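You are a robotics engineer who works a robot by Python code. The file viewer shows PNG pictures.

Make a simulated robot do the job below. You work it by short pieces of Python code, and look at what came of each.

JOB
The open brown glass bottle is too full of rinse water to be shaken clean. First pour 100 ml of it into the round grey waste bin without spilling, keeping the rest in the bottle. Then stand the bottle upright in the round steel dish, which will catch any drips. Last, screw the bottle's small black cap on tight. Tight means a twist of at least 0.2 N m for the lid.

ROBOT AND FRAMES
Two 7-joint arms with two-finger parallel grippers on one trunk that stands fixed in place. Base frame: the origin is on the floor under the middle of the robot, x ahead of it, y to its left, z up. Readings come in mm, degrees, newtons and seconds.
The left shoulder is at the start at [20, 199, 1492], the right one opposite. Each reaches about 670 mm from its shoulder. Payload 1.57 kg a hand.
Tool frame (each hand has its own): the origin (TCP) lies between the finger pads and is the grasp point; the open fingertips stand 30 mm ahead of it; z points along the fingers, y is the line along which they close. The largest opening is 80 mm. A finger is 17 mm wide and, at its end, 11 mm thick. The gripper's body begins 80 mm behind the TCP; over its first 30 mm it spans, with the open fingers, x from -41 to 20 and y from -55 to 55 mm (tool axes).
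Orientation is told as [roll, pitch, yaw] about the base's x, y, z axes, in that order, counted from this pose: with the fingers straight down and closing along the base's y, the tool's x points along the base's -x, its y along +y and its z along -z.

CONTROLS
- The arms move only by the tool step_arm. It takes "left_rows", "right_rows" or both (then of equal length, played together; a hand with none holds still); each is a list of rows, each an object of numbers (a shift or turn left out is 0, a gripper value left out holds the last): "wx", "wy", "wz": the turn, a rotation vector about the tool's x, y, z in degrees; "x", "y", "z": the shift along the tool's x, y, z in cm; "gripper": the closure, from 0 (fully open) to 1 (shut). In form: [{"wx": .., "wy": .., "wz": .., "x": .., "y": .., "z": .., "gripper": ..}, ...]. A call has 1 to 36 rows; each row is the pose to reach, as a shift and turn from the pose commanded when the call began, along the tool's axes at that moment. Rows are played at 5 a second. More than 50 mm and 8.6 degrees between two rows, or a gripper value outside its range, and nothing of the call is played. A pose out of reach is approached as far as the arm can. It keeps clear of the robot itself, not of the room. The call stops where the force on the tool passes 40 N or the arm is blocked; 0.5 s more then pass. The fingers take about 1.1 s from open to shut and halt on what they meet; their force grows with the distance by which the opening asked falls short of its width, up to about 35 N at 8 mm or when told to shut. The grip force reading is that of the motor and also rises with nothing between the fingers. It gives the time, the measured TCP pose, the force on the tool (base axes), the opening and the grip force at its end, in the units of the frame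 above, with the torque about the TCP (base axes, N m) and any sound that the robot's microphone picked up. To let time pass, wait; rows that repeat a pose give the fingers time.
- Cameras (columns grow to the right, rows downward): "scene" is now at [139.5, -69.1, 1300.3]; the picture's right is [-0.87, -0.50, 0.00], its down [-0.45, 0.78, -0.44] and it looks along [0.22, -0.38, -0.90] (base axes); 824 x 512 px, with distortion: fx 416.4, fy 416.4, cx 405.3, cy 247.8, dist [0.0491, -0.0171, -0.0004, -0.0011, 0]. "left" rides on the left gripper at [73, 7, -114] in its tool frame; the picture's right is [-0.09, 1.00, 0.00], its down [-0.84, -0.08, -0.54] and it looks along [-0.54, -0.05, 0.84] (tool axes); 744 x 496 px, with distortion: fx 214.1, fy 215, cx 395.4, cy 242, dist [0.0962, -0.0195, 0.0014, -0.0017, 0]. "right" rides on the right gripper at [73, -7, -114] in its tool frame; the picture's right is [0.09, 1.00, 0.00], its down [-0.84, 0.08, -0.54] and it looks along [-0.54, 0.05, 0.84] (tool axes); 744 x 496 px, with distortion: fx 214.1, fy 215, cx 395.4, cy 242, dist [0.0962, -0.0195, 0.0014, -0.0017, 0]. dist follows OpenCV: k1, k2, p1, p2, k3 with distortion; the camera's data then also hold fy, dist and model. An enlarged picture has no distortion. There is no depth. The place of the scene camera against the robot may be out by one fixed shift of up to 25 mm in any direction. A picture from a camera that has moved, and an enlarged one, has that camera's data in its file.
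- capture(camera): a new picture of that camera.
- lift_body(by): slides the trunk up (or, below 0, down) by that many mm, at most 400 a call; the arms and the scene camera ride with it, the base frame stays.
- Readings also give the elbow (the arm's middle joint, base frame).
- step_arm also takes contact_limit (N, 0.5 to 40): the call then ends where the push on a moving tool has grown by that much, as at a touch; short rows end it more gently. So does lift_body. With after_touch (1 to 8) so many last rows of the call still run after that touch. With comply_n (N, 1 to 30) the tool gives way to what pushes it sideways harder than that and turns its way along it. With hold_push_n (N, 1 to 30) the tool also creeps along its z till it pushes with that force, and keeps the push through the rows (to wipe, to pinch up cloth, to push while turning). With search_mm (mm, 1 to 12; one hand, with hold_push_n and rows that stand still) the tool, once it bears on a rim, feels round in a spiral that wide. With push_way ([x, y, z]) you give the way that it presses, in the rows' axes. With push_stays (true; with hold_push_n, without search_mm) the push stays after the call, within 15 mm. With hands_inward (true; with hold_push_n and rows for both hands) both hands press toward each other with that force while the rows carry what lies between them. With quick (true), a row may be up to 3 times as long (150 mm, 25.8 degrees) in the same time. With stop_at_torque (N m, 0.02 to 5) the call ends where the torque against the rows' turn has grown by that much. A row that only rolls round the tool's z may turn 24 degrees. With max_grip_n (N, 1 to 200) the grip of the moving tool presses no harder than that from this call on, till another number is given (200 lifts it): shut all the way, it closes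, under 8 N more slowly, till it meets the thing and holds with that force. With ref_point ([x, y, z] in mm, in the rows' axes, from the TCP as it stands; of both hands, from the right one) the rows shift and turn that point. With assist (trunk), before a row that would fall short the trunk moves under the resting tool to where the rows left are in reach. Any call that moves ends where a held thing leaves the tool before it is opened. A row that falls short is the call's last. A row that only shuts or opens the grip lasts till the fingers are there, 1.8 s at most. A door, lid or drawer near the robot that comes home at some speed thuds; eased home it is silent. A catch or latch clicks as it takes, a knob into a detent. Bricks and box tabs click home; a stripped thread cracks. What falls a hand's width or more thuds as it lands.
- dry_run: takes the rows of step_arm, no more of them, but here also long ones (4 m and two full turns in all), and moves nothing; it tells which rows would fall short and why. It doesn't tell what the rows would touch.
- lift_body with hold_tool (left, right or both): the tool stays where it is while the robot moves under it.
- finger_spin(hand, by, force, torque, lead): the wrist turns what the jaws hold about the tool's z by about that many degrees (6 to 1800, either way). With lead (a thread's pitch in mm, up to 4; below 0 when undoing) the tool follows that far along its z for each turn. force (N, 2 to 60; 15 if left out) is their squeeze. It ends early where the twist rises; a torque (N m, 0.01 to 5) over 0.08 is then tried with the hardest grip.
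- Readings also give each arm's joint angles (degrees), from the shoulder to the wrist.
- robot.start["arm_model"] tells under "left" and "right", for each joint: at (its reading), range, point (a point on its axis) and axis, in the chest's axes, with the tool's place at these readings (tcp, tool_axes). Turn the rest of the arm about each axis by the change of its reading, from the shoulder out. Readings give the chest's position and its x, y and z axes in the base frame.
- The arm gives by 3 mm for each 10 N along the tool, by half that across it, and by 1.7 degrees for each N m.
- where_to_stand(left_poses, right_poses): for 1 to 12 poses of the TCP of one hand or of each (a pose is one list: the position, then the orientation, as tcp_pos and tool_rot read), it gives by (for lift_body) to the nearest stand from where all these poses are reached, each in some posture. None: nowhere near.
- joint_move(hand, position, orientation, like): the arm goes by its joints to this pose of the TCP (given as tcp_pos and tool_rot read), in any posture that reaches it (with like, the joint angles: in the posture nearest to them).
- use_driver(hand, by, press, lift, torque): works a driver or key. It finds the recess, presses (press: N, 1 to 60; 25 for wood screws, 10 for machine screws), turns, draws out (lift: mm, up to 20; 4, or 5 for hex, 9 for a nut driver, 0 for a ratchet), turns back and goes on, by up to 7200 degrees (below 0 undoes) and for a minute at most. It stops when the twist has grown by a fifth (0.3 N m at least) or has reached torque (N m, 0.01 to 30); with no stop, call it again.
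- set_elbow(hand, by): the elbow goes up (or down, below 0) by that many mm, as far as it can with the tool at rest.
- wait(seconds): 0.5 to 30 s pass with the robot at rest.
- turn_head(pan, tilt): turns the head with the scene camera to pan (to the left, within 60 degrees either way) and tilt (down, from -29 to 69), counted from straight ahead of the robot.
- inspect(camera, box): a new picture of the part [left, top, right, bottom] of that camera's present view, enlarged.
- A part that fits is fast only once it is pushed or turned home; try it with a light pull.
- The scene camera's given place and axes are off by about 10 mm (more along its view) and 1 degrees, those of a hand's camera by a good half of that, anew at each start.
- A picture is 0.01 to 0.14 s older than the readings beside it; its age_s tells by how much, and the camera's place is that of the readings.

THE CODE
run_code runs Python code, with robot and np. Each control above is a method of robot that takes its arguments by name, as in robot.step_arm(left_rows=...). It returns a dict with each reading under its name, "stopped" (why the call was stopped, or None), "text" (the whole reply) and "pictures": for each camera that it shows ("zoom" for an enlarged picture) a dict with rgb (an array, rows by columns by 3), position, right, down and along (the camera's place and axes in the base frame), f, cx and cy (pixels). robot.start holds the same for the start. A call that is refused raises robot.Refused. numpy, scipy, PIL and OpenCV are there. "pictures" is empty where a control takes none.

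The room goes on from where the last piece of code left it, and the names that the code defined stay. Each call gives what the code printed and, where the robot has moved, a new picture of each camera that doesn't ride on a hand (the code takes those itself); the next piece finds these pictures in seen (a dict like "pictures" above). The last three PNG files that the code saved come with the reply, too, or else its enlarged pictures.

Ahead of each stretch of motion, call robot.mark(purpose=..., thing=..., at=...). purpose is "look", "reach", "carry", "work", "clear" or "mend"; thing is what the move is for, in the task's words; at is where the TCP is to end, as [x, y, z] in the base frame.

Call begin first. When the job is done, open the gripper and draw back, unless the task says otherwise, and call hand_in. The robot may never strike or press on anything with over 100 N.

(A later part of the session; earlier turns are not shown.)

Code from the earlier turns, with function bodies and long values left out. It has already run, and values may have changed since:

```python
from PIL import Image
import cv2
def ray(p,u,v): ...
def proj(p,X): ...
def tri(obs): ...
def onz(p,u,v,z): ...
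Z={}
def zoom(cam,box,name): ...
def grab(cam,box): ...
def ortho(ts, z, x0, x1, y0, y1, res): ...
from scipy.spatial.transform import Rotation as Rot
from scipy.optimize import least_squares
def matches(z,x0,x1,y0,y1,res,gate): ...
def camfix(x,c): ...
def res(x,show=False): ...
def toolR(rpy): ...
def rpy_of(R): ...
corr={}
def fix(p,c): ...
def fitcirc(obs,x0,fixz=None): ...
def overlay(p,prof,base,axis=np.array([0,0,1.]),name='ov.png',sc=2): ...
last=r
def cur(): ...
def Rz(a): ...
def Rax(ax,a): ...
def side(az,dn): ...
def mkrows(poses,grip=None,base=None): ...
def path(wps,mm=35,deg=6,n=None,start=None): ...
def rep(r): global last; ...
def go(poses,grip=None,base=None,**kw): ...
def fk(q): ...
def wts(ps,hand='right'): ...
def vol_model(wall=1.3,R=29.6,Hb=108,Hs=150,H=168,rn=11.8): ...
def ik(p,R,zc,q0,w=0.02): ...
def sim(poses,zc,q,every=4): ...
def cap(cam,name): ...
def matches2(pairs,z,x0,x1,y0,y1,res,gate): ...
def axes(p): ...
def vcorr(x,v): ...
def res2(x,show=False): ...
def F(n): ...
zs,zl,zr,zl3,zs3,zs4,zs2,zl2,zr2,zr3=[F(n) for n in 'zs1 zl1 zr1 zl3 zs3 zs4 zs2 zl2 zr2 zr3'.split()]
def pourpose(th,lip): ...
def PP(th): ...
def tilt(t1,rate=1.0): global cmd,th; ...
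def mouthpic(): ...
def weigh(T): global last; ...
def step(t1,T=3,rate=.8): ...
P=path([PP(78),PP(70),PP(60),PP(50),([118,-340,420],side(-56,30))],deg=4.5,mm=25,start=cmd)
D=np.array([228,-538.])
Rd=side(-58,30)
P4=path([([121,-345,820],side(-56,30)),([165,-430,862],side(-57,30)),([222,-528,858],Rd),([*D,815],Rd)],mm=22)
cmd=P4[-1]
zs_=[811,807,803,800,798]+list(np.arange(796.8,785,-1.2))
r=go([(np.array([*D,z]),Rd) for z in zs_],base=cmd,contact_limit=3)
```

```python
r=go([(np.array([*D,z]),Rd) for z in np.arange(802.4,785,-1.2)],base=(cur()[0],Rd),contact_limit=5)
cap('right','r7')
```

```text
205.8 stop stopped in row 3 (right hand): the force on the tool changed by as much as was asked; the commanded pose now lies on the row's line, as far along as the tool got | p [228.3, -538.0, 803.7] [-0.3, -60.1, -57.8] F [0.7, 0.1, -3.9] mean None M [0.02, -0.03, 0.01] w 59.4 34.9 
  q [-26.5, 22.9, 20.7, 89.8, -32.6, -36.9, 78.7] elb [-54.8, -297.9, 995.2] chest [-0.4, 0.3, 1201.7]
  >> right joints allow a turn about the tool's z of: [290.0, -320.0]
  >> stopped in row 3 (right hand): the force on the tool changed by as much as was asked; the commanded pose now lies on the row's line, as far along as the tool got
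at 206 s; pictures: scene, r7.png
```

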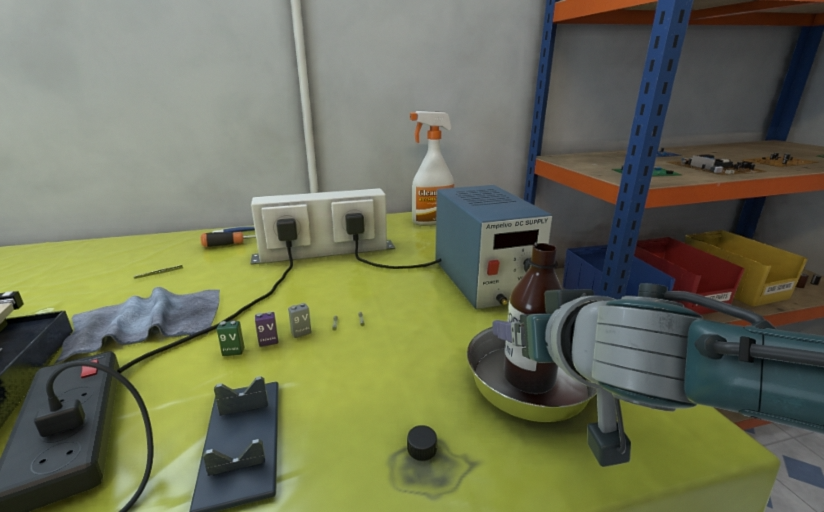

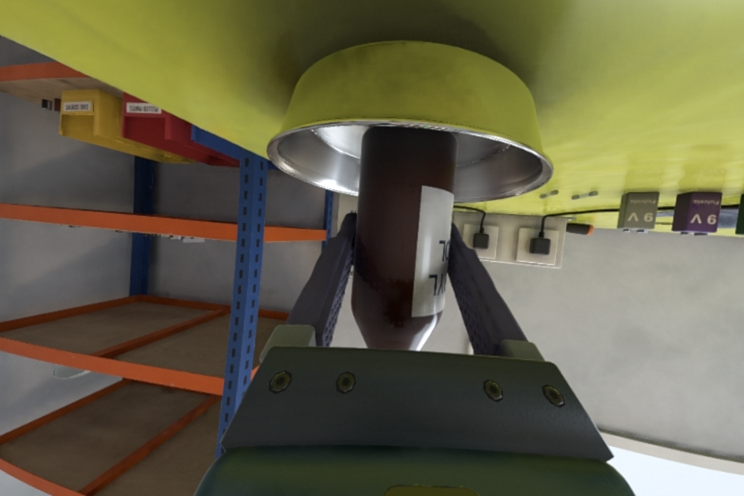

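```python
zoom('scene',[455,315,650,475],'zs10');zoom('right',[260,30,560,210],'zr10')
```

```text
zs10 (511, 824, 3) 1346.1 -57.8 -214.5
zr10 (500, 744, 3) 552.7 336.9 545.6
at 206 s; pictures: zs10.png, zr10.png
```

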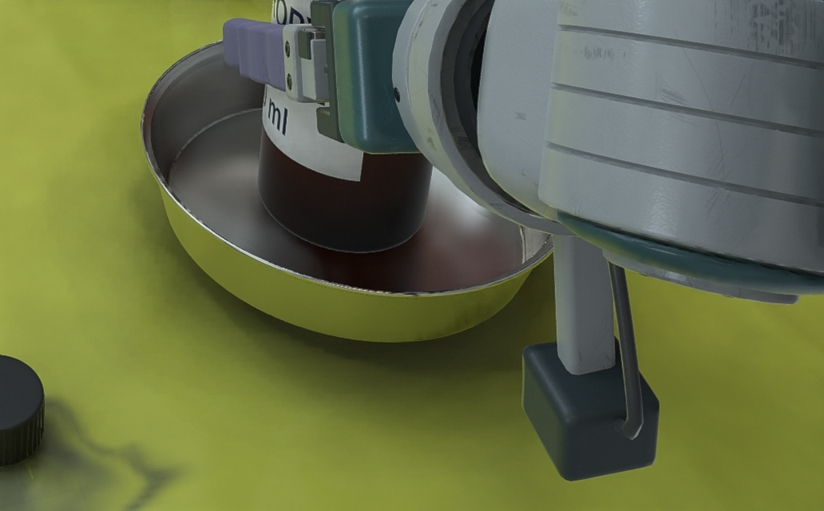

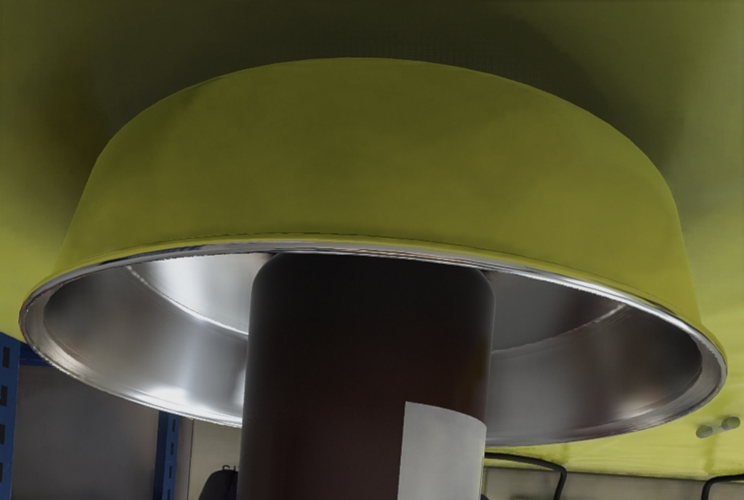

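```python
zr10,zs10=F('zr10'),F('zs10')
print('dish floor',fitcirc([(zr10,[(125,267),(200,315),(248,335),(495,351),(570,335),(625,306)]),(zs10,[(170,180),(190,140),(255,111)]),(zs,[(472,270),(500,222),(565,204),(630,227),(659,280)]),(zr,[(204,115),(215,80),(250,65),(230,180),(295,215),(335,197)])],[235,-535,718,62]))
print('dish rim',fitcirc([(zr10,[(20,315),(100,262),(300,240),(550,270),(700,328),(728,375),(650,425),(520,445),(150,403)]),(zs10,[(141,125),(160,75),(200,232),(300,279),(410,296),(500,281)]),(zs,[(460,250),(490,187),(570,160),(650,190),(690,262),(660,320),(585,343),(500,313)])],[235,-535,755,75]))
print('dish base',fitcirc([(zr10,[(110,145),(200,84),(360,57),(520,84),(650,165)]),(zs10,[(185,255),(260,312),(400,342),(480,322)])],[228,-538,721,65]))
zs9,zr9=F('zs9'),F('zr9')
print('cap top',tri([(zs9,406,122),(zr9,352,323)]),tri([(zs4,408,214),(zr9,352,323)]))
print('cap bot',fitcirc([(zs9,[(228,335),(280,390),(400,418),(510,395),(570,345)]),(zr9,[(205,149),(300,150),(400,155),(500,164),(533,172)])],[298,-397,721,15]))
```

```text
dish floor (array([ 229.4, -540.1,  732.9,   63.6]), np.float64(8.84))
dish rim (array([ 229.5, -540.9,  761.7,   74.6]), np.float64(8.05))
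dish base (array([ 232.6, -550.3,  725.1,   64.5]), np.float64(5.8))
cap top (array([ 297.5, -397.1,  735.3]), [0.7, 0.7]) (array([ 297.4, -397.5,  735.7]), [0.2, 0.2])
cap bot (array([ 297.1, -397.1,  720.6,   15.7]), np.float64(1.68))
at 206 s; pictures: none, as the robot has not moved
```

```python
print('dish floor',fitcirc([(zr10,[(125,267),(200,315),(248,335),(495,351),(570,335),(625,306)]),(zs,[(472,270),(500,222),(565,204),(630,227),(659,280)]),(zr,[(204,115),(215,80),(250,65),(230,180),(295,215),(335,197)])],[235,-535,718,62]))
print('dish rim',fitcirc([(zr10,[(20,315),(100,262),(300,240),(550,270),(700,328),(728,375),(650,425),(520,445),(150,403)]),(zs,[(460,250),(490,187),(570,160),(650,190),(690,262),(660,320),(585,343),(500,313)])],[235,-535,755,75]))
zoom('scene',[190,370,290,480],'zs11');zoom('scene',[510,230,580,280],'zs12');zoom('scene',[390,420,460,465],'zs13')
```

```text
dish floor (array([ 226.9, -537.6,  733.7,   63. ]), np.float64(1.57))
dish rim (array([ 226.7, -537.5,  762.2,   74.3]), np.float64(1.81))
zs11 (511, 824, 3) 1967.4 1179.9 -568.9
zs12 (511, 824, 3) 4262.6 -1011.3 181.9
zs13 (511, 824, 3) 4848.9 183.5 -1990.0
at 206 s; pictures: zs11.png, zs12.png, zs13.png
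```

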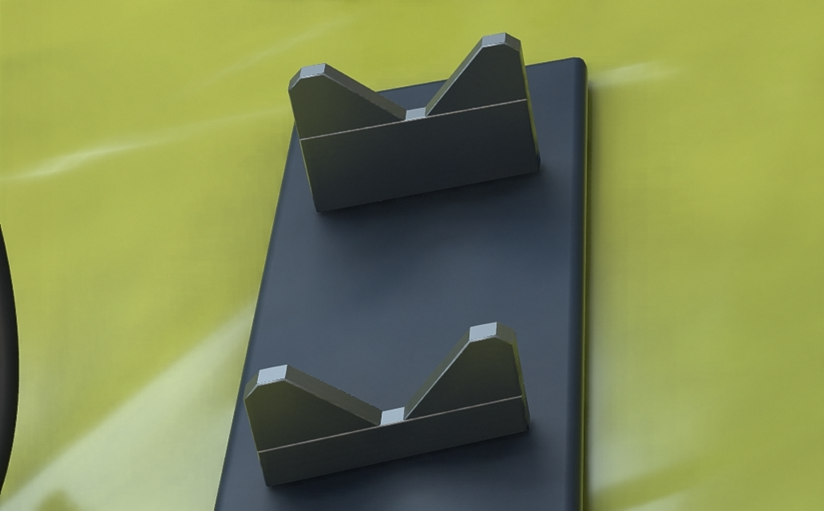

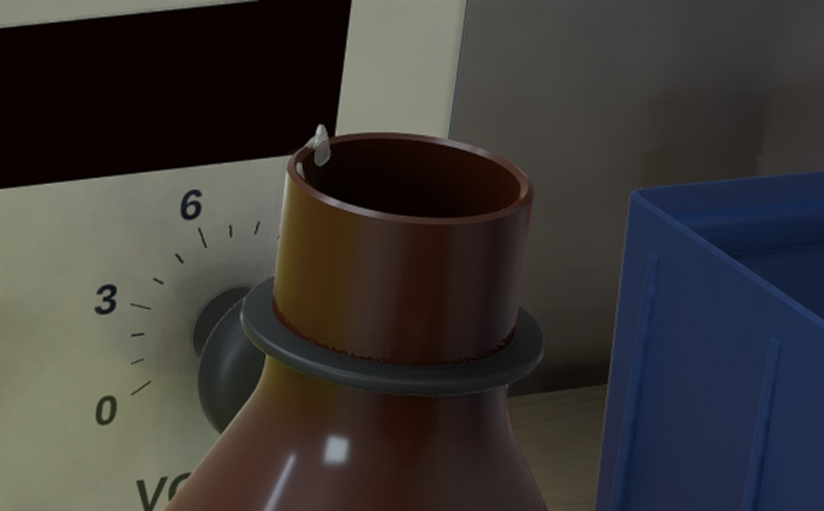

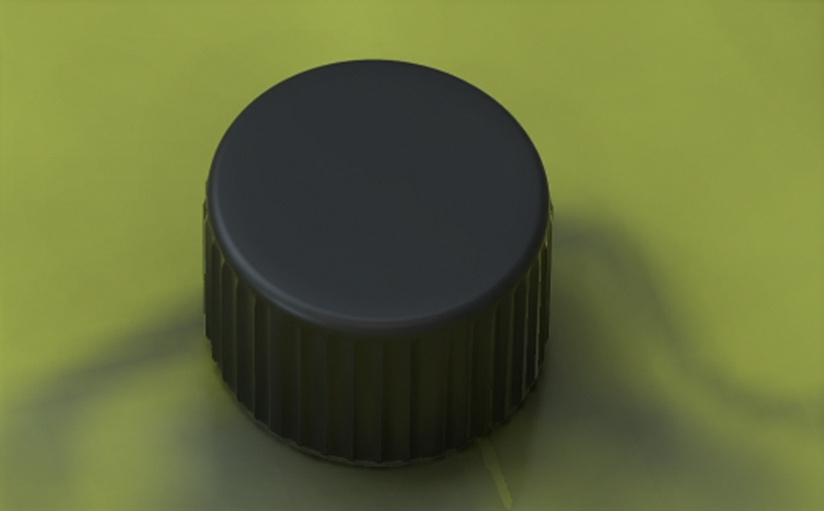

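```python
kn=[('zs11',483,331,(422,-300.6,755.1)),('zs11',272,375,(448.8,-272.8,755.5)),('zs11',393,416,(434.5,-286.9,739.3)),('zs11',494,40,(473.6,-354.4,766.5)),('zs11',312,71,(501.9,-326.6,767.2)),('zs13',378,196,(297.4,-397.3,735.6)),('zs12',410,178,(228.3,-538,903.3))]
def f(t):
    r=[]
    for n,u,v,X in kn:
        o,d=ray(F(n),u,v);r+=list((np.eye(3)-np.outer(d,d))@(np.array(X)-o-t))
    return r
so=least_squares(f,np.zeros(3));print(so.x,so.fun.round(1))
corr['scene']=(corr['scene'][0]+axes(Z['zs11']).T@so.x,corr['scene'][1])
C=np.array([297.4,-397.3]);BD=np.array([228.3,-538.0])
def box(x,y,z,st=6):
    return np.stack(np.meshgrid(*[np.linspace(a,b,int((b-a)/st)+2) for a,b in (x,y,z)]),-1).reshape(-1,3)
def handpts(w):
    return np.vstack([box((-9,9),(w/2,w/2+16),(-80,30)),box((-9,9),(-w/2-16,-w/2),(-80,30)),box((-45,22),(-56,56),(-115,-80)),box((-55,48),(-48,48),(-255,-110),10),box((40,105),(-30,20),(-150,-100))])
def clear(poses,ws):
    out=[]
    for (p,R),w in zip(poses,ws):
        H=p+handpts(w)@R.T;r_=np.hypot(*(H[:,:2]-BD).T);h=H[:,2]-734.5
        db=np.hypot(np.maximum(r_-np.interp(h,[0,107,146,168],[30,30,15,15]),0),np.maximum(h-168,0)).min()
        dd=np.hypot(np.maximum(r_-75,0),np.maximum(H[:,2]-763,0)).min()
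        out.append((round(db),round(dd),round(H[:,2].min()-721)))
    return out
fd=Rz(-58)@[1,0,0];p_=cur()[0];YAW=110
P5=path([(p_-fd*45+[0,0,12],Rd),(p_-fd*85+[5,3,25],side(-56,35)),([225,-420,845],side(-35,60)),([280,-390,845],side(10,85)),([297,-392,825],side(60,90)),([*C,785],side(YAW,90))],mm=22,deg=7.4,n=36,start=(p_,Rd))
g5=np.interp(np.arange(36),[0,14,24],[0,0,0.35])
print(max(np.degrees(Rot.from_matrix(a[1].T@b[1]).magnitude()) for a,b in zip(P5,P5[1:])))
print(clear(P5,80*(1-g5)))
q=sim(P5,1201.7,np.array(last['right_joint angles']))
Rc=side(YAW,90)
ex=[([*C,752],Rc),([*C,900],Rc),([280,-430,960],Rc),([*BD,960],Rc),([*BD,925],Rc)]+[([*BD,922],side(YAW-a,90)) for a in (80,160,240,310)]
q=sim(ex,1201.7,q,1)
rows=mkrows(P5[::2]+ex[:5]);print(robot.dry_run(right_rows=rows)['text'])
```

```text
[-6.35230596  8.10007608 -2.97828624] [ 0.3  0.6 -0.   0.1  0.4 -0.1  0.  -0.1  0.1 -0.8 -0.1 -0.8 -0.3 -0.1 -0.3  0.4 -0.5  0.6  0.3 -0.2  0.6]
6.441279294225144
[(10, 19, 43), (9, 21, 45), (9, 26, 49), (13, 31, 56), (23, 36, 67), (33, 41, 79), (34, 44, 85), (34, 48, 88), (32, 50, 90), (30, 52, 92), (31, 52, 93), (33, 52, 92), (38, 53, 91), (46, 53, 91), (53, 54, 90), (61, 55, 90), (68, 58, 91), (74, 60, 92), (80, 63, 93), (84, 66, 93), (78, 69, 91), (66, 72, 89), (56, 75, 86), (48, 78, 83), (45, 81, 80), (45, 83, 77), (47, 84, 73), (45, 83, 70), (41, 78, 65), (40, 72, 61), (44, 66, 55), (51, 60, 50), (61, 55, 44), (70, 50, 39), (74, 48, 35), (74, 47, 34)]
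[ 226. -535.  805.] [-27.  22.  21.  91. -33. -37.  79.] 0.0 elb [ -58. -299.  997.] wr [ 130. -381.  910.]
[ 193. -479.  823.] [-39.  17.  20. 110. -31. -45.  76.] 0.0 elb [-105. -276. 1011.] wr [  97. -331.  936.]
[ 206. -434.  841.] [-48.  35.  20. 125.   2. -58.  63.] 0.0 elb [-105. -344. 1056.] wr [ 110. -338. 1001.]
[ 240. -410.  845.] [-45.  58.  19. 120.  36. -61.  47.] 0.0 elb [ -46. -407. 1099.] wr [ 164. -369. 1037.]
[ 270. -393.  845.] [-18.  70.  -2. 106.  59. -66.  20.] 0.0 elb [  19. -423. 1114.] wr [ 229. -385. 1051.]
[ 286. -390.  843.] [  5.  64. -16.  94.  64. -79. -12.] 0.0 elb [  55. -411. 1094.] wr [ 273. -394. 1053.]
[ 296. -391.  831.] [ 14.  61. -24.  87.  62. -81. -40.] 0.0 elb [  74. -403. 1086.] wr [ 292. -394. 1041.]
[ 297. -393.  816.] [ 18.  59. -29.  82.  62. -79. -66.] 0.0 elb [  82. -398. 1082.] wr [ 297. -393. 1026.]
[ 297. -396.  795.] [ 19.  58. -34.  77.  62. -74. -94.] 0.0 elb [  87. -394. 1077.] wr [ 297. -396. 1005.]
[ 297. -397.  785.] [  20.   57.  -35.   74.   62.  -72. -105.] 0.0 elb [  90. -391. 1074.] wr [ 297. -397.  995.]
[ 297. -397.  752.] [  21.   51.  -37.   65.   60.  -67. -110.] 0.0 elb [  98. -376. 1059.] wr [ 297. -397.  962.]
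[ 297. -397.  900.] [ 24.  71. -30.  94.  73. -87. -97.] 0.0 elb [  77. -421. 1130.] wr [ 297. -397. 1110.]
[ 280 -430  960] [  25.   83.  -26.   95.   84.  -89. -102.] 0.0 elb [  58. -435. 1176.] wr [ 280. -430. 1170.]
[ 228. -538.  960.] [  23.   96.  -39.   74.  100.  -76. -130.] 0.0 elb [  35. -439. 1218.] wr [ 228. -538. 1170.]
[ 228. -538.  925.] [  21.   92.  -42.   72.   99.  -71. -131.] 0.0 elb [  41. -439. 1202.] wr [ 228. -538. 1135.]
[ 228. -538.  922.] [ 21.  92. -41.  72.  99. -71. -51.] 0.0 elb [  42. -439. 1200.] wr [ 228. -538. 1132.]
[ 228. -538.  922.] [ 20.  92. -41.  72.  99. -71.  29.] 0.0 elb [  42. -439. 1200.] wr [ 228. -538. 1132.]
[ 228. -538.  922.] [ 20.  92. -41.  72.  99. -71. 109.] 0.0 elb [  42. -439. 1201.] wr [ 228. -538. 1132.]
[ 228. -538.  922.] [ 124.   87. -147.   64.  104.  -72.  172.] 12.4 elb [  55. -437. 1199.] wr [ 232. -553. 1130.]
every row is in reach
at 206 s; pictures: scene
```

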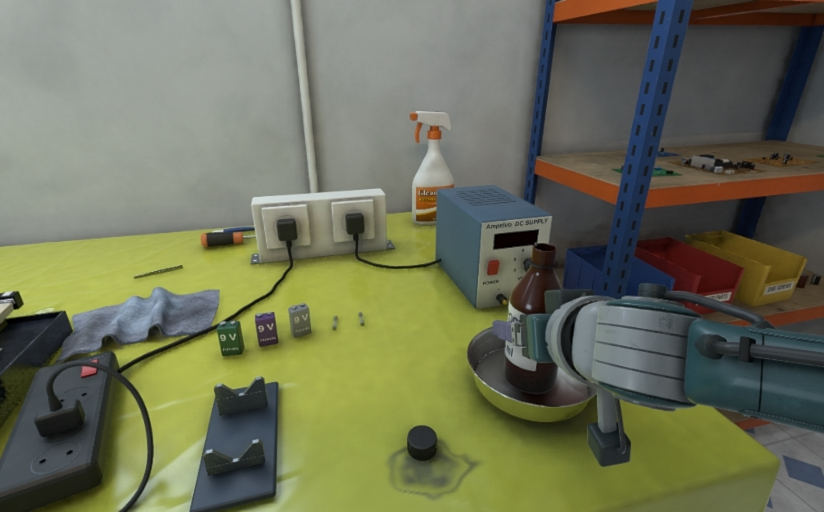

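```python
p_=cur()[0]
robot.mark(purpose='clear',thing='brown glass bottle',at=list(map(float,p_-fd*85+[5,3,25])))
pl_=p_-[0,0,.9]
r=go([(pl_,Rd)]*5,[1,0.27,0.18,0,0],base=(p_,Rd))
if r['right_grip_width']>77:
    YAW=115;Rc=side(YAW,90)
    robot.mark(purpose='reach',thing='small black cap',at=[297.4,-397.3,753])
    P5=path([(pl_-fd*45+[0,0,12],Rd),(pl_-fd*85+[5,3,25],side(-56,35)),([225,-418,845],side(-35,60)),([280,-388,845],side(10,85)),([297,-390,825],side(60,90)),([*C,778],Rc)],mm=22,deg=7.4,n=34,start=(pl_,Rd))
    r=go(P5,np.interp(np.arange(34),[0,16,24],[0,0,0.42]),base=(pl_,Rd));cmd=P5[-1]
cap('right','r8');zoom('right',[320,140,480,270],'zr14');zoom('scene',[370,380,480,470],'zs14')
```

```text
207.6 stop None | p [228.7, -537.7, 801.6] [-0.2, -60.1, -58.0] F [-0.8, -0.6, -0.8] mean [0.02, 0.07, -0.31] M [-0.01, 0.01, 0.01] w 79.7 0.1 
  q [-26.3, 22.7, 20.7, 89.4, -33.0, -36.6, 78.9] elb [-52.7, -298.3, 996.1] chest [-0.3, 0.1, 1201.8]
  >> right joints allow a turn about the tool's z of: [290.0, -320.0]
214.9 stop None | p [297.3, -396.4, 777.0] [0.0, 0.1, 115.2] F [-0.4, 0.0, -0.1] mean None M [-0.06, -0.03, 0.0] w 46.6 0.1 
  q [22.0, 56.5, -38.8, 72.4, 62.8, -70.4, -110.4] elb [95.1, -390.4, 1072.0] chest [-0.3, 0.1, 1202.3]
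  >> right joints allow a turn about the tool's z of: [360.0, -60.0]
zr14 (500, 744, 3) 839.1 353.9 391.0
zs14 (511, 824, 3) 2413.2 298.0 -762.1
at 215 s; pictures: scene, r8.png, zr14.png, zs14.png
```

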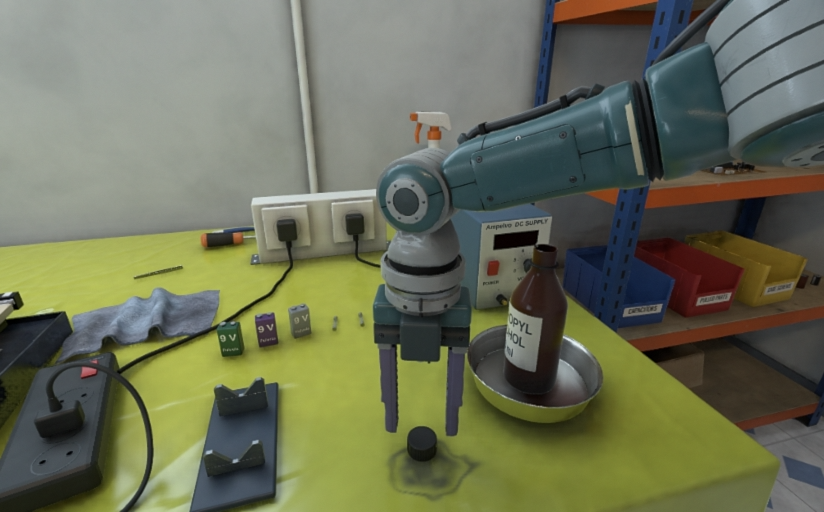

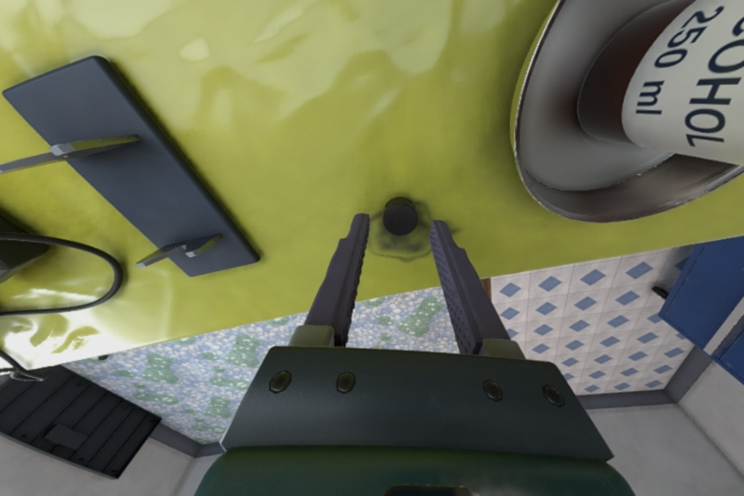

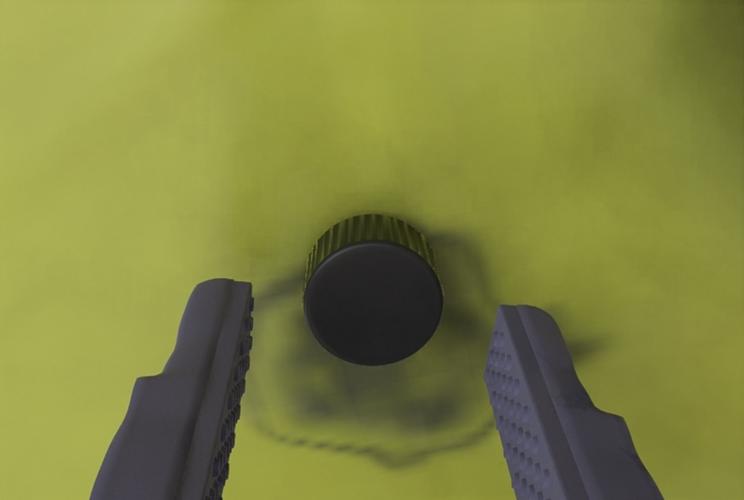

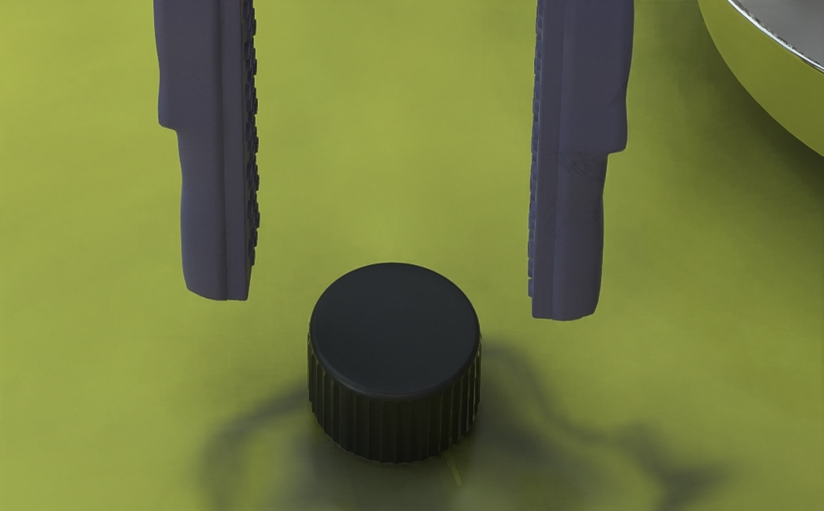

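```python
zr14,zs14=F('zr14'),F('zs14');p_,R_=cur()
X,e=tri([(zr14,373.5,303),(zs14,395,330)]);print(X,e,R_.T@(X-p_))
print(fitcirc([(zr14,[(304,303),(323,259),(373,241),(423,259),(443,303),(423,347),(373,366),(324,347)]),(zs14,[(309,330),(334,283),(395,263),(455,283),(481,331),(455,378),(395,398),(334,378)])],[297,-397,735,15]))
def onplane(p,u,v,P0,n):
    o,d=ray(p,u,v);return o+d*((P0-o)@n)/(d@n)
w=last['right_grip_width']/2
for p,u,v,sg in [(zr14,252,283,-1),(zr14,499,305,1),(zs14,247,300,-1),(zs14,533,318,1)]:
    print((R_.T@(onplane(p,u,v,p_+R_@[0,0,30],R_[:,2])-p_)).round(1))
print('bottle base',fitcirc([(F('r8'),[(578,108),(585,80),(602,50),(630,22),(585,130),(610,141)])],[228,-538,738,29.5],738))
zoom('scene',[510,230,580,280],'zs15')
```

```text
[ 297.1 -396.4  735.5] [0.4, 0.4] [-0.15758686  0.18096541 41.49978817]
(array([ 297. , -396.1,  736.2,   14.6]), np.float64(0.69))
[  7.5 -24.5  30. ]
[ 7.3 23.1 30. ]
[ -6.4 -24.4  30. ]
[-6.7 24.  30. ]
bottle base (array([ 228.3, -535.2,  738. ,   29.9]), np.float64(0.34))
zs15 (511, 824, 3) 4262.6 -1011.3 181.9
at 215 s; pictures: zs15.png
```

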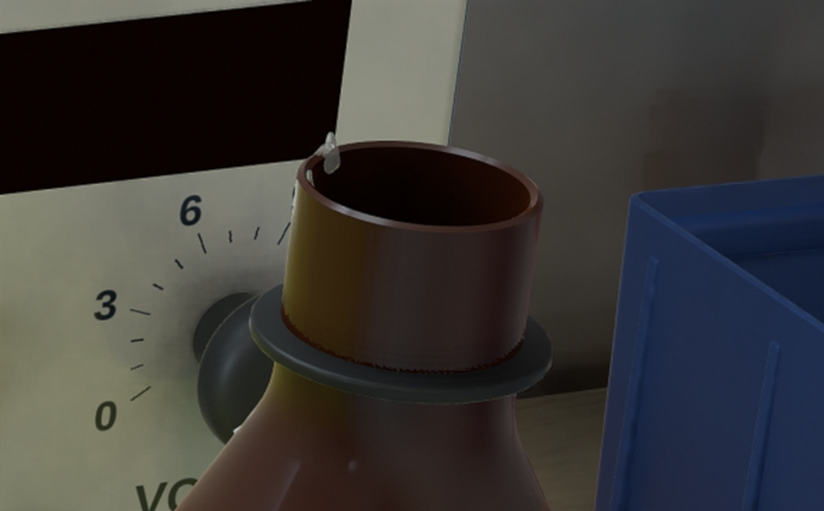

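```python
r=rep(robot.step_arm(right_rows=[{'z':z} for z in (.6,1.3,1.9,2.25,2.4)],contact_limit=6))
if r['stopped'] is None:
    rep(robot.step_arm(right_rows=[{'gripper':1.0}]))
zoom('right',[350,190,450,270],'zr16');zoom('scene',[385,410,465,470],'zs16')
```

```text
216.5 stop None | p [296.9, -395.8, 753.7] [0.2, 0.1, 115.2] F [0.2, 0.4, -0.5] mean None M [0.0, 0.02, -0.02] w 46.6 0.0 
  q [22.2, 52.8, -39.8, 65.8, 61.5, -67.0, -113.4] elb [99.3, -377.5, 1061.1] chest [-0.3, 0.1, 1202.3]
  >> right joints allow a turn about the tool's z of: [350.0, -60.0]
217.2 stop None | p [297.0, -395.9, 753.8] [0.1, 0.1, 115.2] F [-1.0, -0.6, 0.3] mean [0.02, 0.03, 0.21] M [-0.04, 0.01, -0.02] w 28.4 35.2 
  q [22.3, 52.8, -39.8, 65.8, 61.5, -67.0, -113.4] elb [99.3, -377.5, 1061.1] chest [-0.3, 0.1, 1202.3]
  >> right joints allow a turn about the tool's z of: [350.0, -60.0]
zr16 (500, 744, 3) 1349.0 342.8 324.7
zs16 (511, 824, 3) 3633.3 240.4 -1405.7
at 217 s; pictures: scene, zr16.png, zs16.png
```

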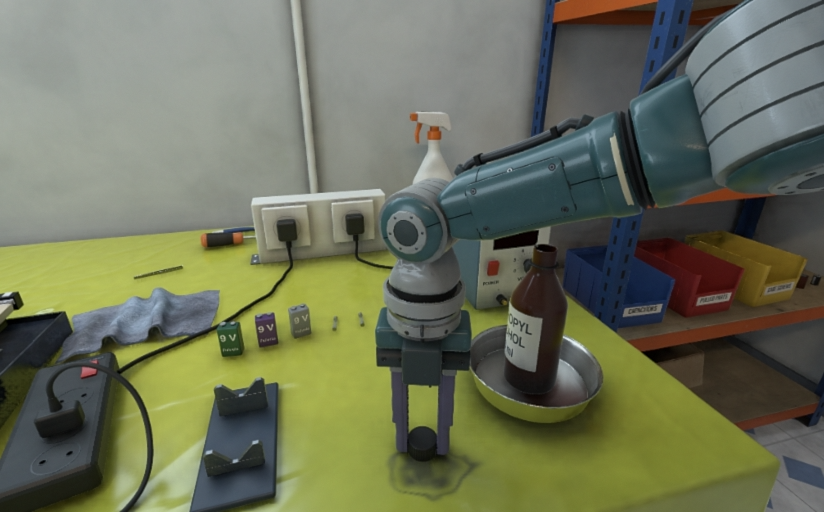

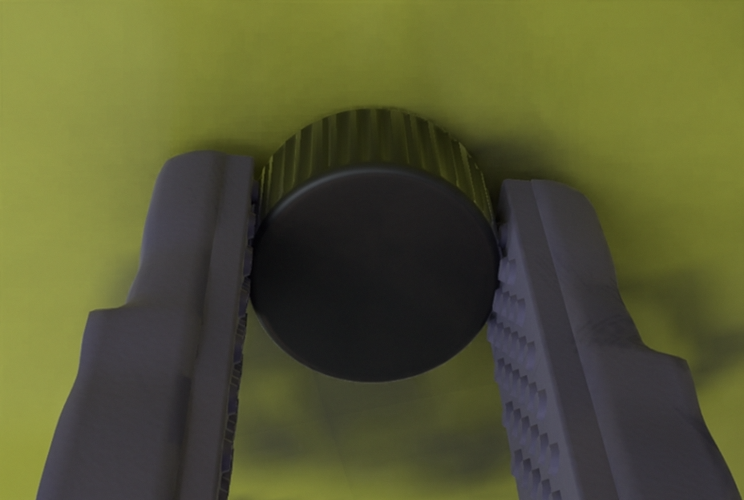

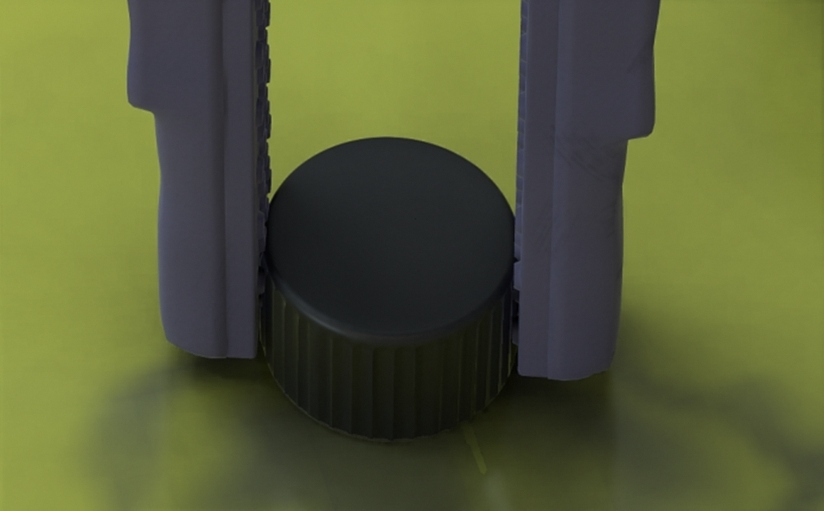

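```python
p_,R_=cur();X,e=tri([(F('zr16'),375,272),(F('zs16'),392,241)]);print(X,e,R_.T@(X-p_))
BD=np.array([227.6,-537.3])
robot.mark(purpose='carry',thing='small black cap onto the bottle',at=[227.6,-537.3,926])
P6=path([([297,-397,820],Rc),([288,-415,920],Rc),([255,-482,958],Rc),([230,-532,954],Rc),([*BD,943],Rc)],mm=24)
print(len(P6),clear(P6,[29]*len(P6)))
r=go(P6);cmd=P6[-1]
zoom('right',[350,170,450,270],'zr17');zoom('scene',[510,205,590,275],'zs17')
```

```text
[ 296.7 -397.2  734.6] [0.3, 0.3] [ 1.01502948  0.79144649 19.20321139]
18 [(71, 54, 7), (75, 54, 18), (75, 53, 37), (76, 55, 58), (83, 64, 79), (88, 78, 102), (93, 95, 125), (96, 112, 146), (95, 127, 164), (86, 138, 177), (70, 148, 190), (52, 159, 201), (36, 165, 207), (26, 165, 207), (24, 164, 206), (22, 161, 203), (15, 155, 197), (10, 150, 192)]
221.2 stop None | p [228.4, -539.2, 942.7] [0.1, 0.1, 114.7] F [-0.9, 0.3, -0.5] mean None M [0.0, 0.0, 0.01] w 28.4 34.6 
  q [16.5, 95.1, -35.8, 73.0, 100.5, -73.2, -135.5] elb [37.4, -438.3, 1212.5] chest [-0.3, 0.1, 1202.3]
  >> right joints allow a turn about the tool's z of: [310.0, -30.0]
zr17 (500, 744, 3) 1082.9 348.7 359.2
zs17 (511, 824, 3) 3047.6 -641.2 312.1
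at 221 s; pictures: scene, zr17.png, zs17.png
```

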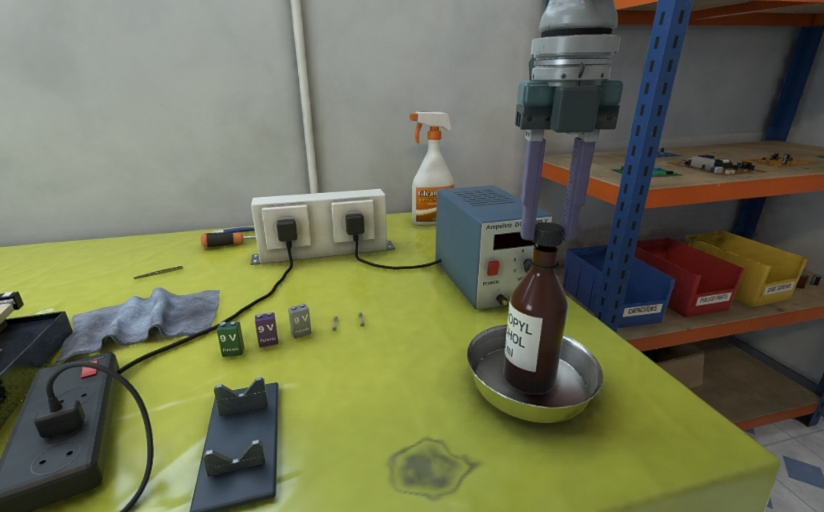

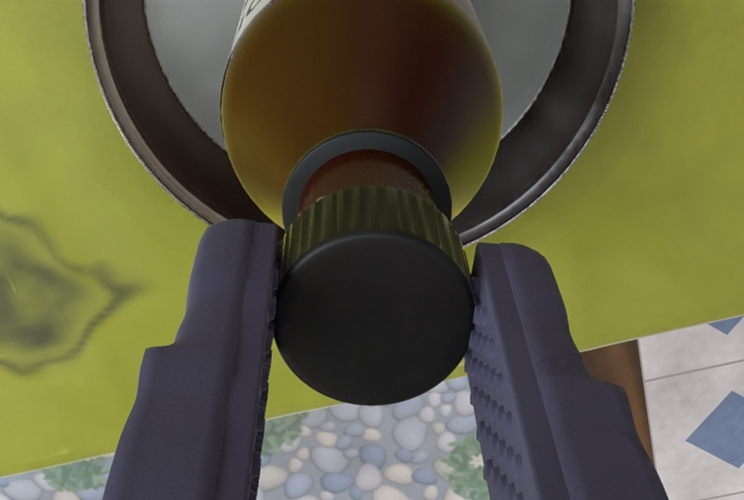

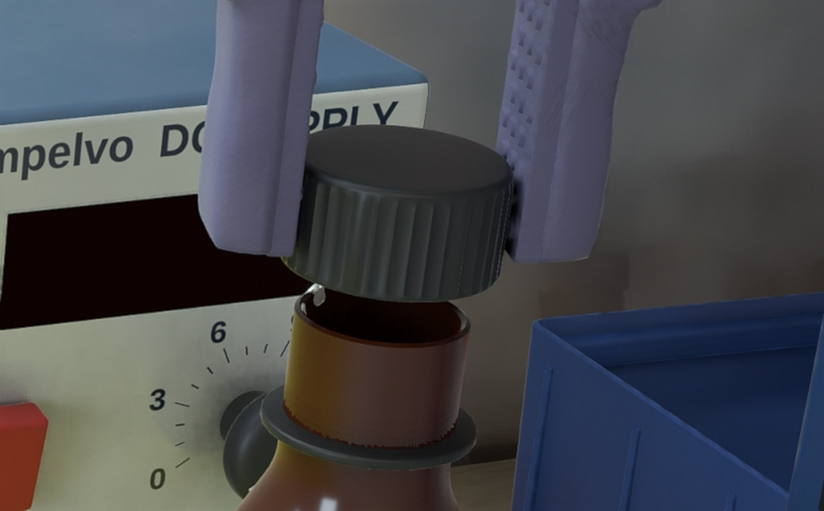

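```python
zr17,zs17=F('zr17'),F('zs17');p_,R_=cur()
print('cap top',tri([(zr17,374.5,318),(zs17,406,160)]))
print('cap bottom',fitcirc([(zr17,[(300,212),(330,194),(375,185),(420,197),(448,220)]),(zs17,[(284,263),(320,286),(400,302),(460,299),(495,284)])],[228,-538,910,15]))
print('neck foot',fitcirc([(zr17,[(301,200),(312,176),(340,155),(370,150),(405,160),(428,185)]),(zs17,[(284,405),(310,430),(370,446),(420,444),(455,428)])],[228,-538,886,12]))
print('ring',fitcirc([(zr17,[(282,205),(295,167),(330,138),(370,129),(415,143),(443,175),(452,210)]),(zs17,[(260,408),(280,440),(330,461),(400,469),(455,459),(477,432)])],[228,-538,886,15]))
o,d=ray(zs17,382,315);print('mouth',[(o+d*(y-o[1])/d[1]).round(1) for y in (-536,-538,-540)])
```

```text
cap top (array([ 227.5, -538.6,  925.9]), [0.8, 0.8])
cap bottom (array([ 227.4, -537.5,  911. ,   15. ]), np.float64(0.56))
neck foot (array([ 227.2, -536.9,  888. ,   12. ]), np.float64(0.51))
ring (array([ 227.2, -536.6,  886.1,   15. ]), np.float64(0.6))
mouth [array([ 226.7, -536. ,  903.6]), array([ 227. , -538. ,  902.8]), array([ 227.4, -540. ,  902. ])]
at 221 s; pictures: none, as the robot has not moved
```

```python
p0=cmd[0];off=np.array([-0.3,1.0,0])
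P7=[(p0+off-[0,0,dz],Rc) for dz in [2,4.5,6.5]+list(np.arange(8,24.1,1.3))]
r=go(P7,base=cmd,contact_limit=4)
zoom('right',[350,170,450,270],'zr18');zoom('scene',[510,205,590,275],'zs18')
```

```text
223.0 stop stopped in row 6 (right hand): the force on the tool changed by as much as was asked; the commanded pose now lies on the row's line, as far along as the tool got | p [227.9, -537.4, 935.5] [0.2, 0.1, 114.7] F [0.1, -0.5, -0.5] mean None M [0.0, 0.02, -0.02] w 28.4 35.8 
  q [16.0, 94.7, -36.8, 73.3, 100.6, -71.6, -135.2] elb [39.7, -437.0, 1209.8] chest [-0.3, 0.1, 1202.2]
  >> right joints allow a turn about the tool's z of: [310.0, -30.0]
  >> stopped in row 6 (right hand): the force on the tool changed by as much as was asked; the commanded pose now lies on the row's line, as far along as the tool got
zr18 (500, 744, 3) 1082.9 348.7 359.2
zs18 (511, 824, 3) 3047.6 -641.2 312.1
at 223 s; pictures: scene, zr18.png, zs18.png
```

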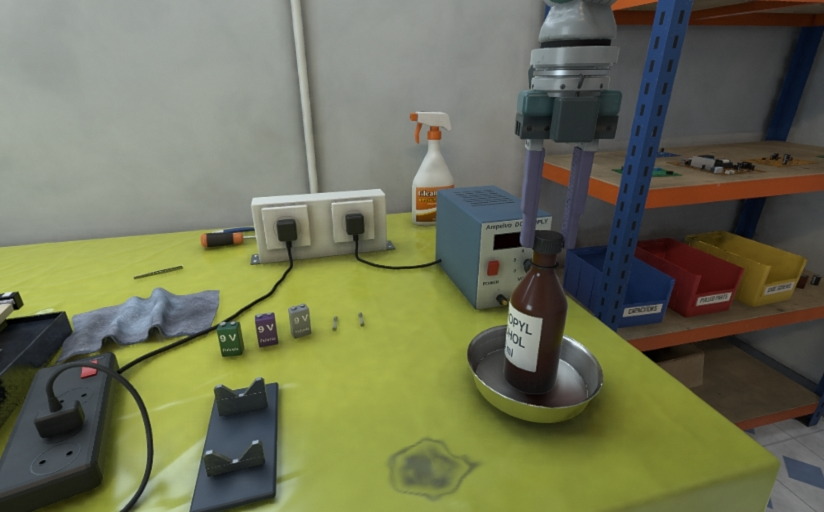

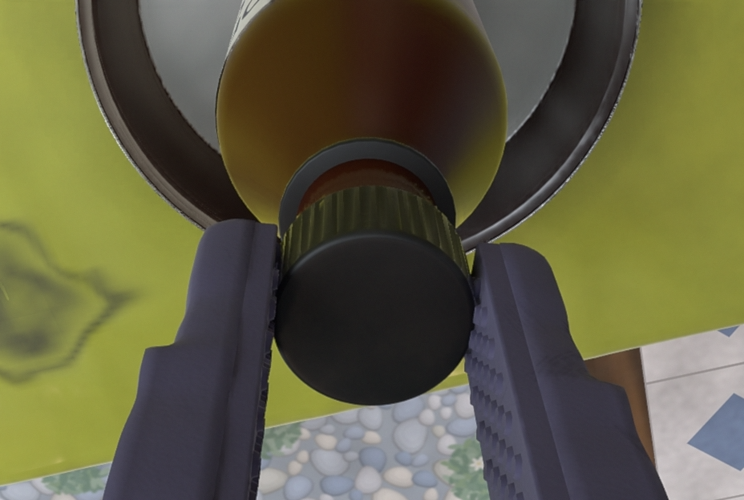

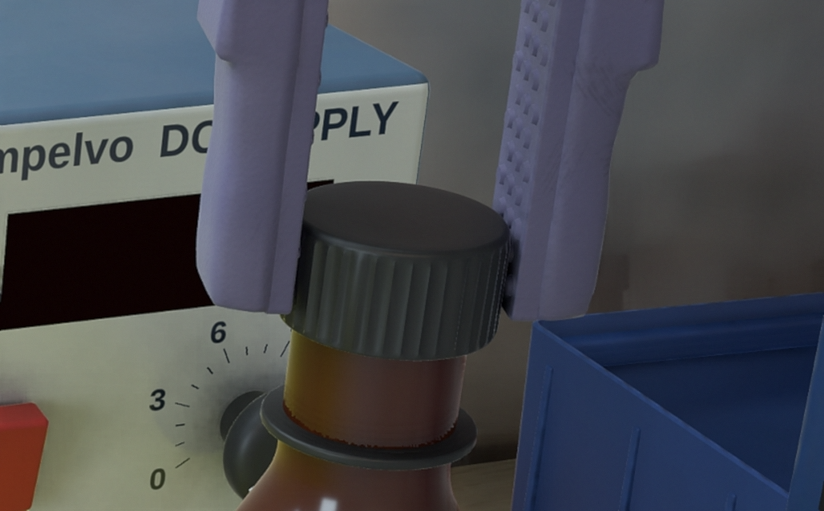

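```python
p=zoom('right',[368,192,428,256],'zr19');Image.fromarray(cv2.resize(np.clip(p['rgb']*2.2,0,255).astype(np.uint8),None,fx=2,fy=2,interpolation=cv2.INTER_CUBIC)).save('zr19.png')
p=zoom('scene',[522,227,574,272],'zs19');Image.fromarray(cv2.resize(np.clip(p['rgb']*2.2,0,255).astype(np.uint8),None,fx=2,fy=2,interpolation=cv2.INTER_CUBIC)).save('zs19.png')
```

```text
zr19 (500, 744, 3) 1684.6 351.4 390.3
zs19 (511, 824, 3) 4743.1 -1206.2 235.9
at 223 s; pictures: zr19.png, zs19.png
```

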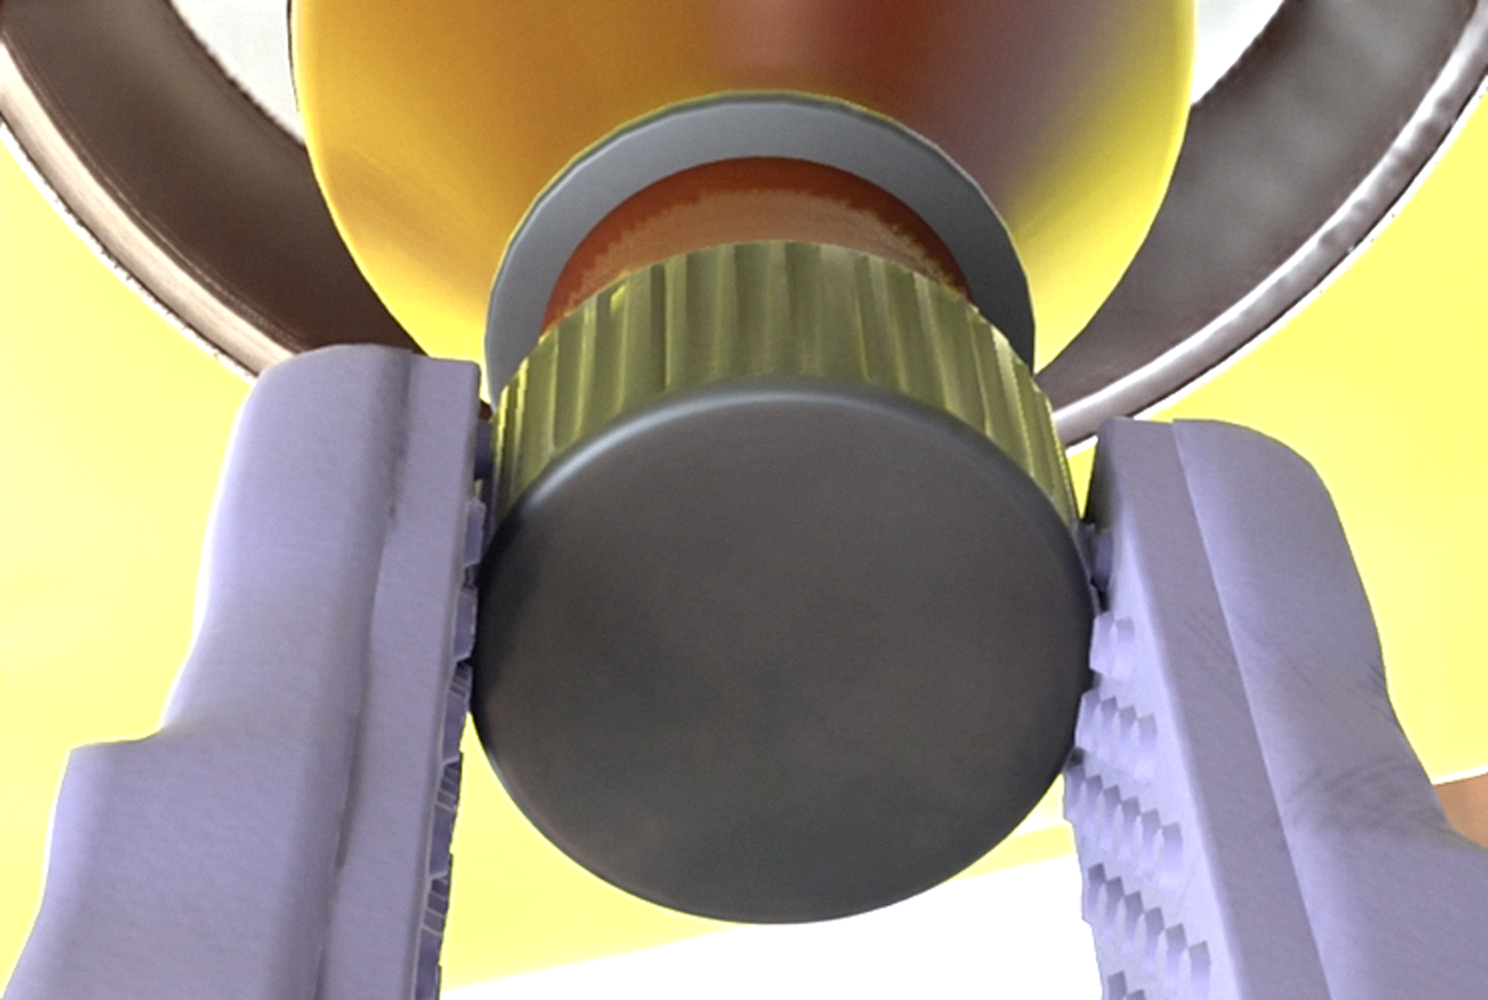

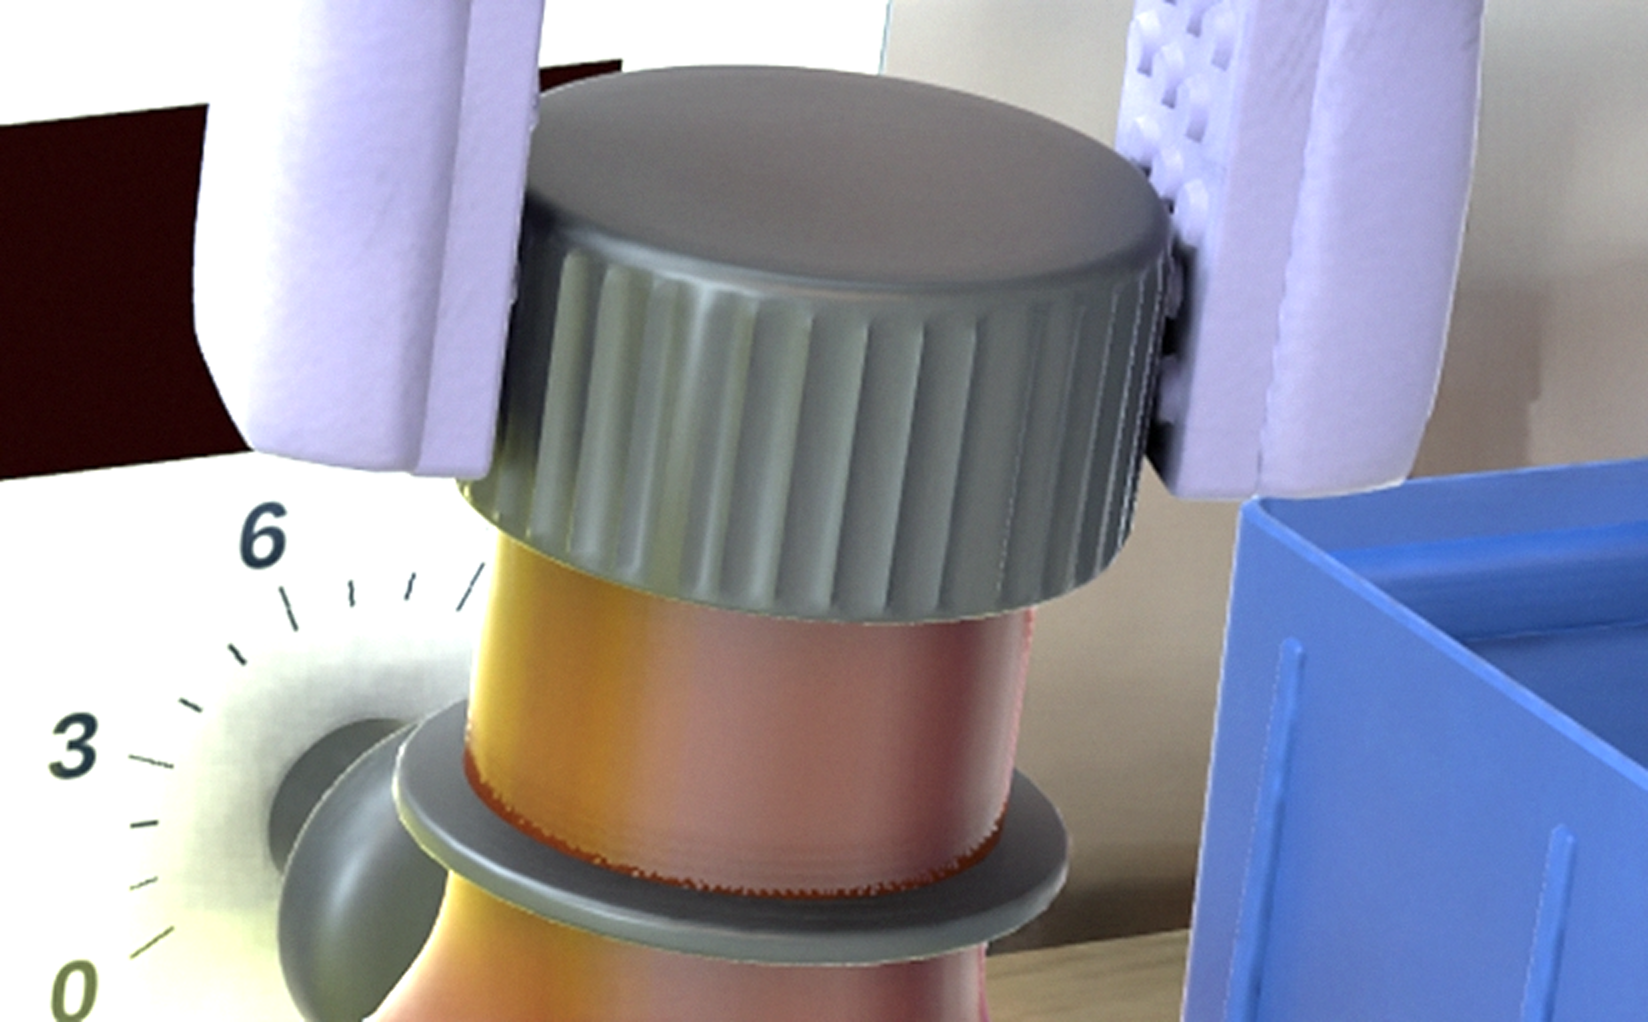

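```python
zr19,zs19=F('zr19'),F('zs19')
h=lambda L:[((u+.5)/2-.5,(v+.5)/2-.5) for u,v in L]
def fitc(obs,x0):
    def f(x):
        r=[];a=np.linspace(0,2*np.pi,3000)
        for p,pp in obs:
            uv=proj(p,np.c_[x[0]+x[3]*np.cos(a),x[1]+x[3]*np.sin(a),np.full_like(a,x[2])])
            for q in pp:
                i=np.argmin(np.linalg.norm(uv-q,axis=1));t=uv[(i+3)%2999]-uv[i-3];t/=np.linalg.norm(t);d=np.array(q)-uv[i];r.append(t[0]*d[1]-t[1]*d[0])
        return r
    so=least_squares(f,x0,diff_step=1e-5);return so.x.round(2),np.abs(so.fun).max().round(1)
print('cap bottom',fitc([(zr19,h([(510,381),(545,335),(600,291),(680,255),(780,240),(880,256),(970,301),(1030,372)])),(zs19,h([(459,487),(500,529),(600,579),(700,606),(860,623),(1000,613),(1080,586),(1125,548)]))],[227,-537,903,15]))
print('neck foot',fitc([(zr19,h([(542,325),(570,257),(630,196),(700,164),(770,157),(850,177),(920,222),(965,287)])),(zs19,h([(464,770),(490,808),(600,868),(700,891),(820,900),(920,888),(985,856)]))],[227,-537,888,12]))
print('ring',fitc([(zr19,h([(486,340),(507,245),(570,163),(660,108),(760,91),(860,108),(950,160),(1010,240),(1034,330)])),(zs19,h([(394,780),(420,722),(440,862),(560,921),(700,954),(850,965),(980,944),(1050,900),(1069,850),(1040,792)]))],[227,-537,887,15]))
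print('cap top',fitc([(zr19,h([(470,660),(500,772),(600,872),(780,923),(950,878),(1060,775),(1094,630)])),(zs19,h([(545,93),(640,70),(750,65),(900,77),(1040,113),(1130,160)]))],[227,-537,918,15]))
```

```text
cap bottom (array([ 227.48, -535.15,  904.32,   16.48]), np.float64(16.7))
neck foot (array([ 228.23, -536.09,  888.67,   13.05]), np.float64(17.7))
ring (array([ 227.97, -536.25,  886.26,   15.56]), np.float64(19.2))
cap top (array([ 228.54, -536.74,  918.35,   14.38]), np.float64(16.5))
at 223 s; pictures: none, as the robot has not moved
```

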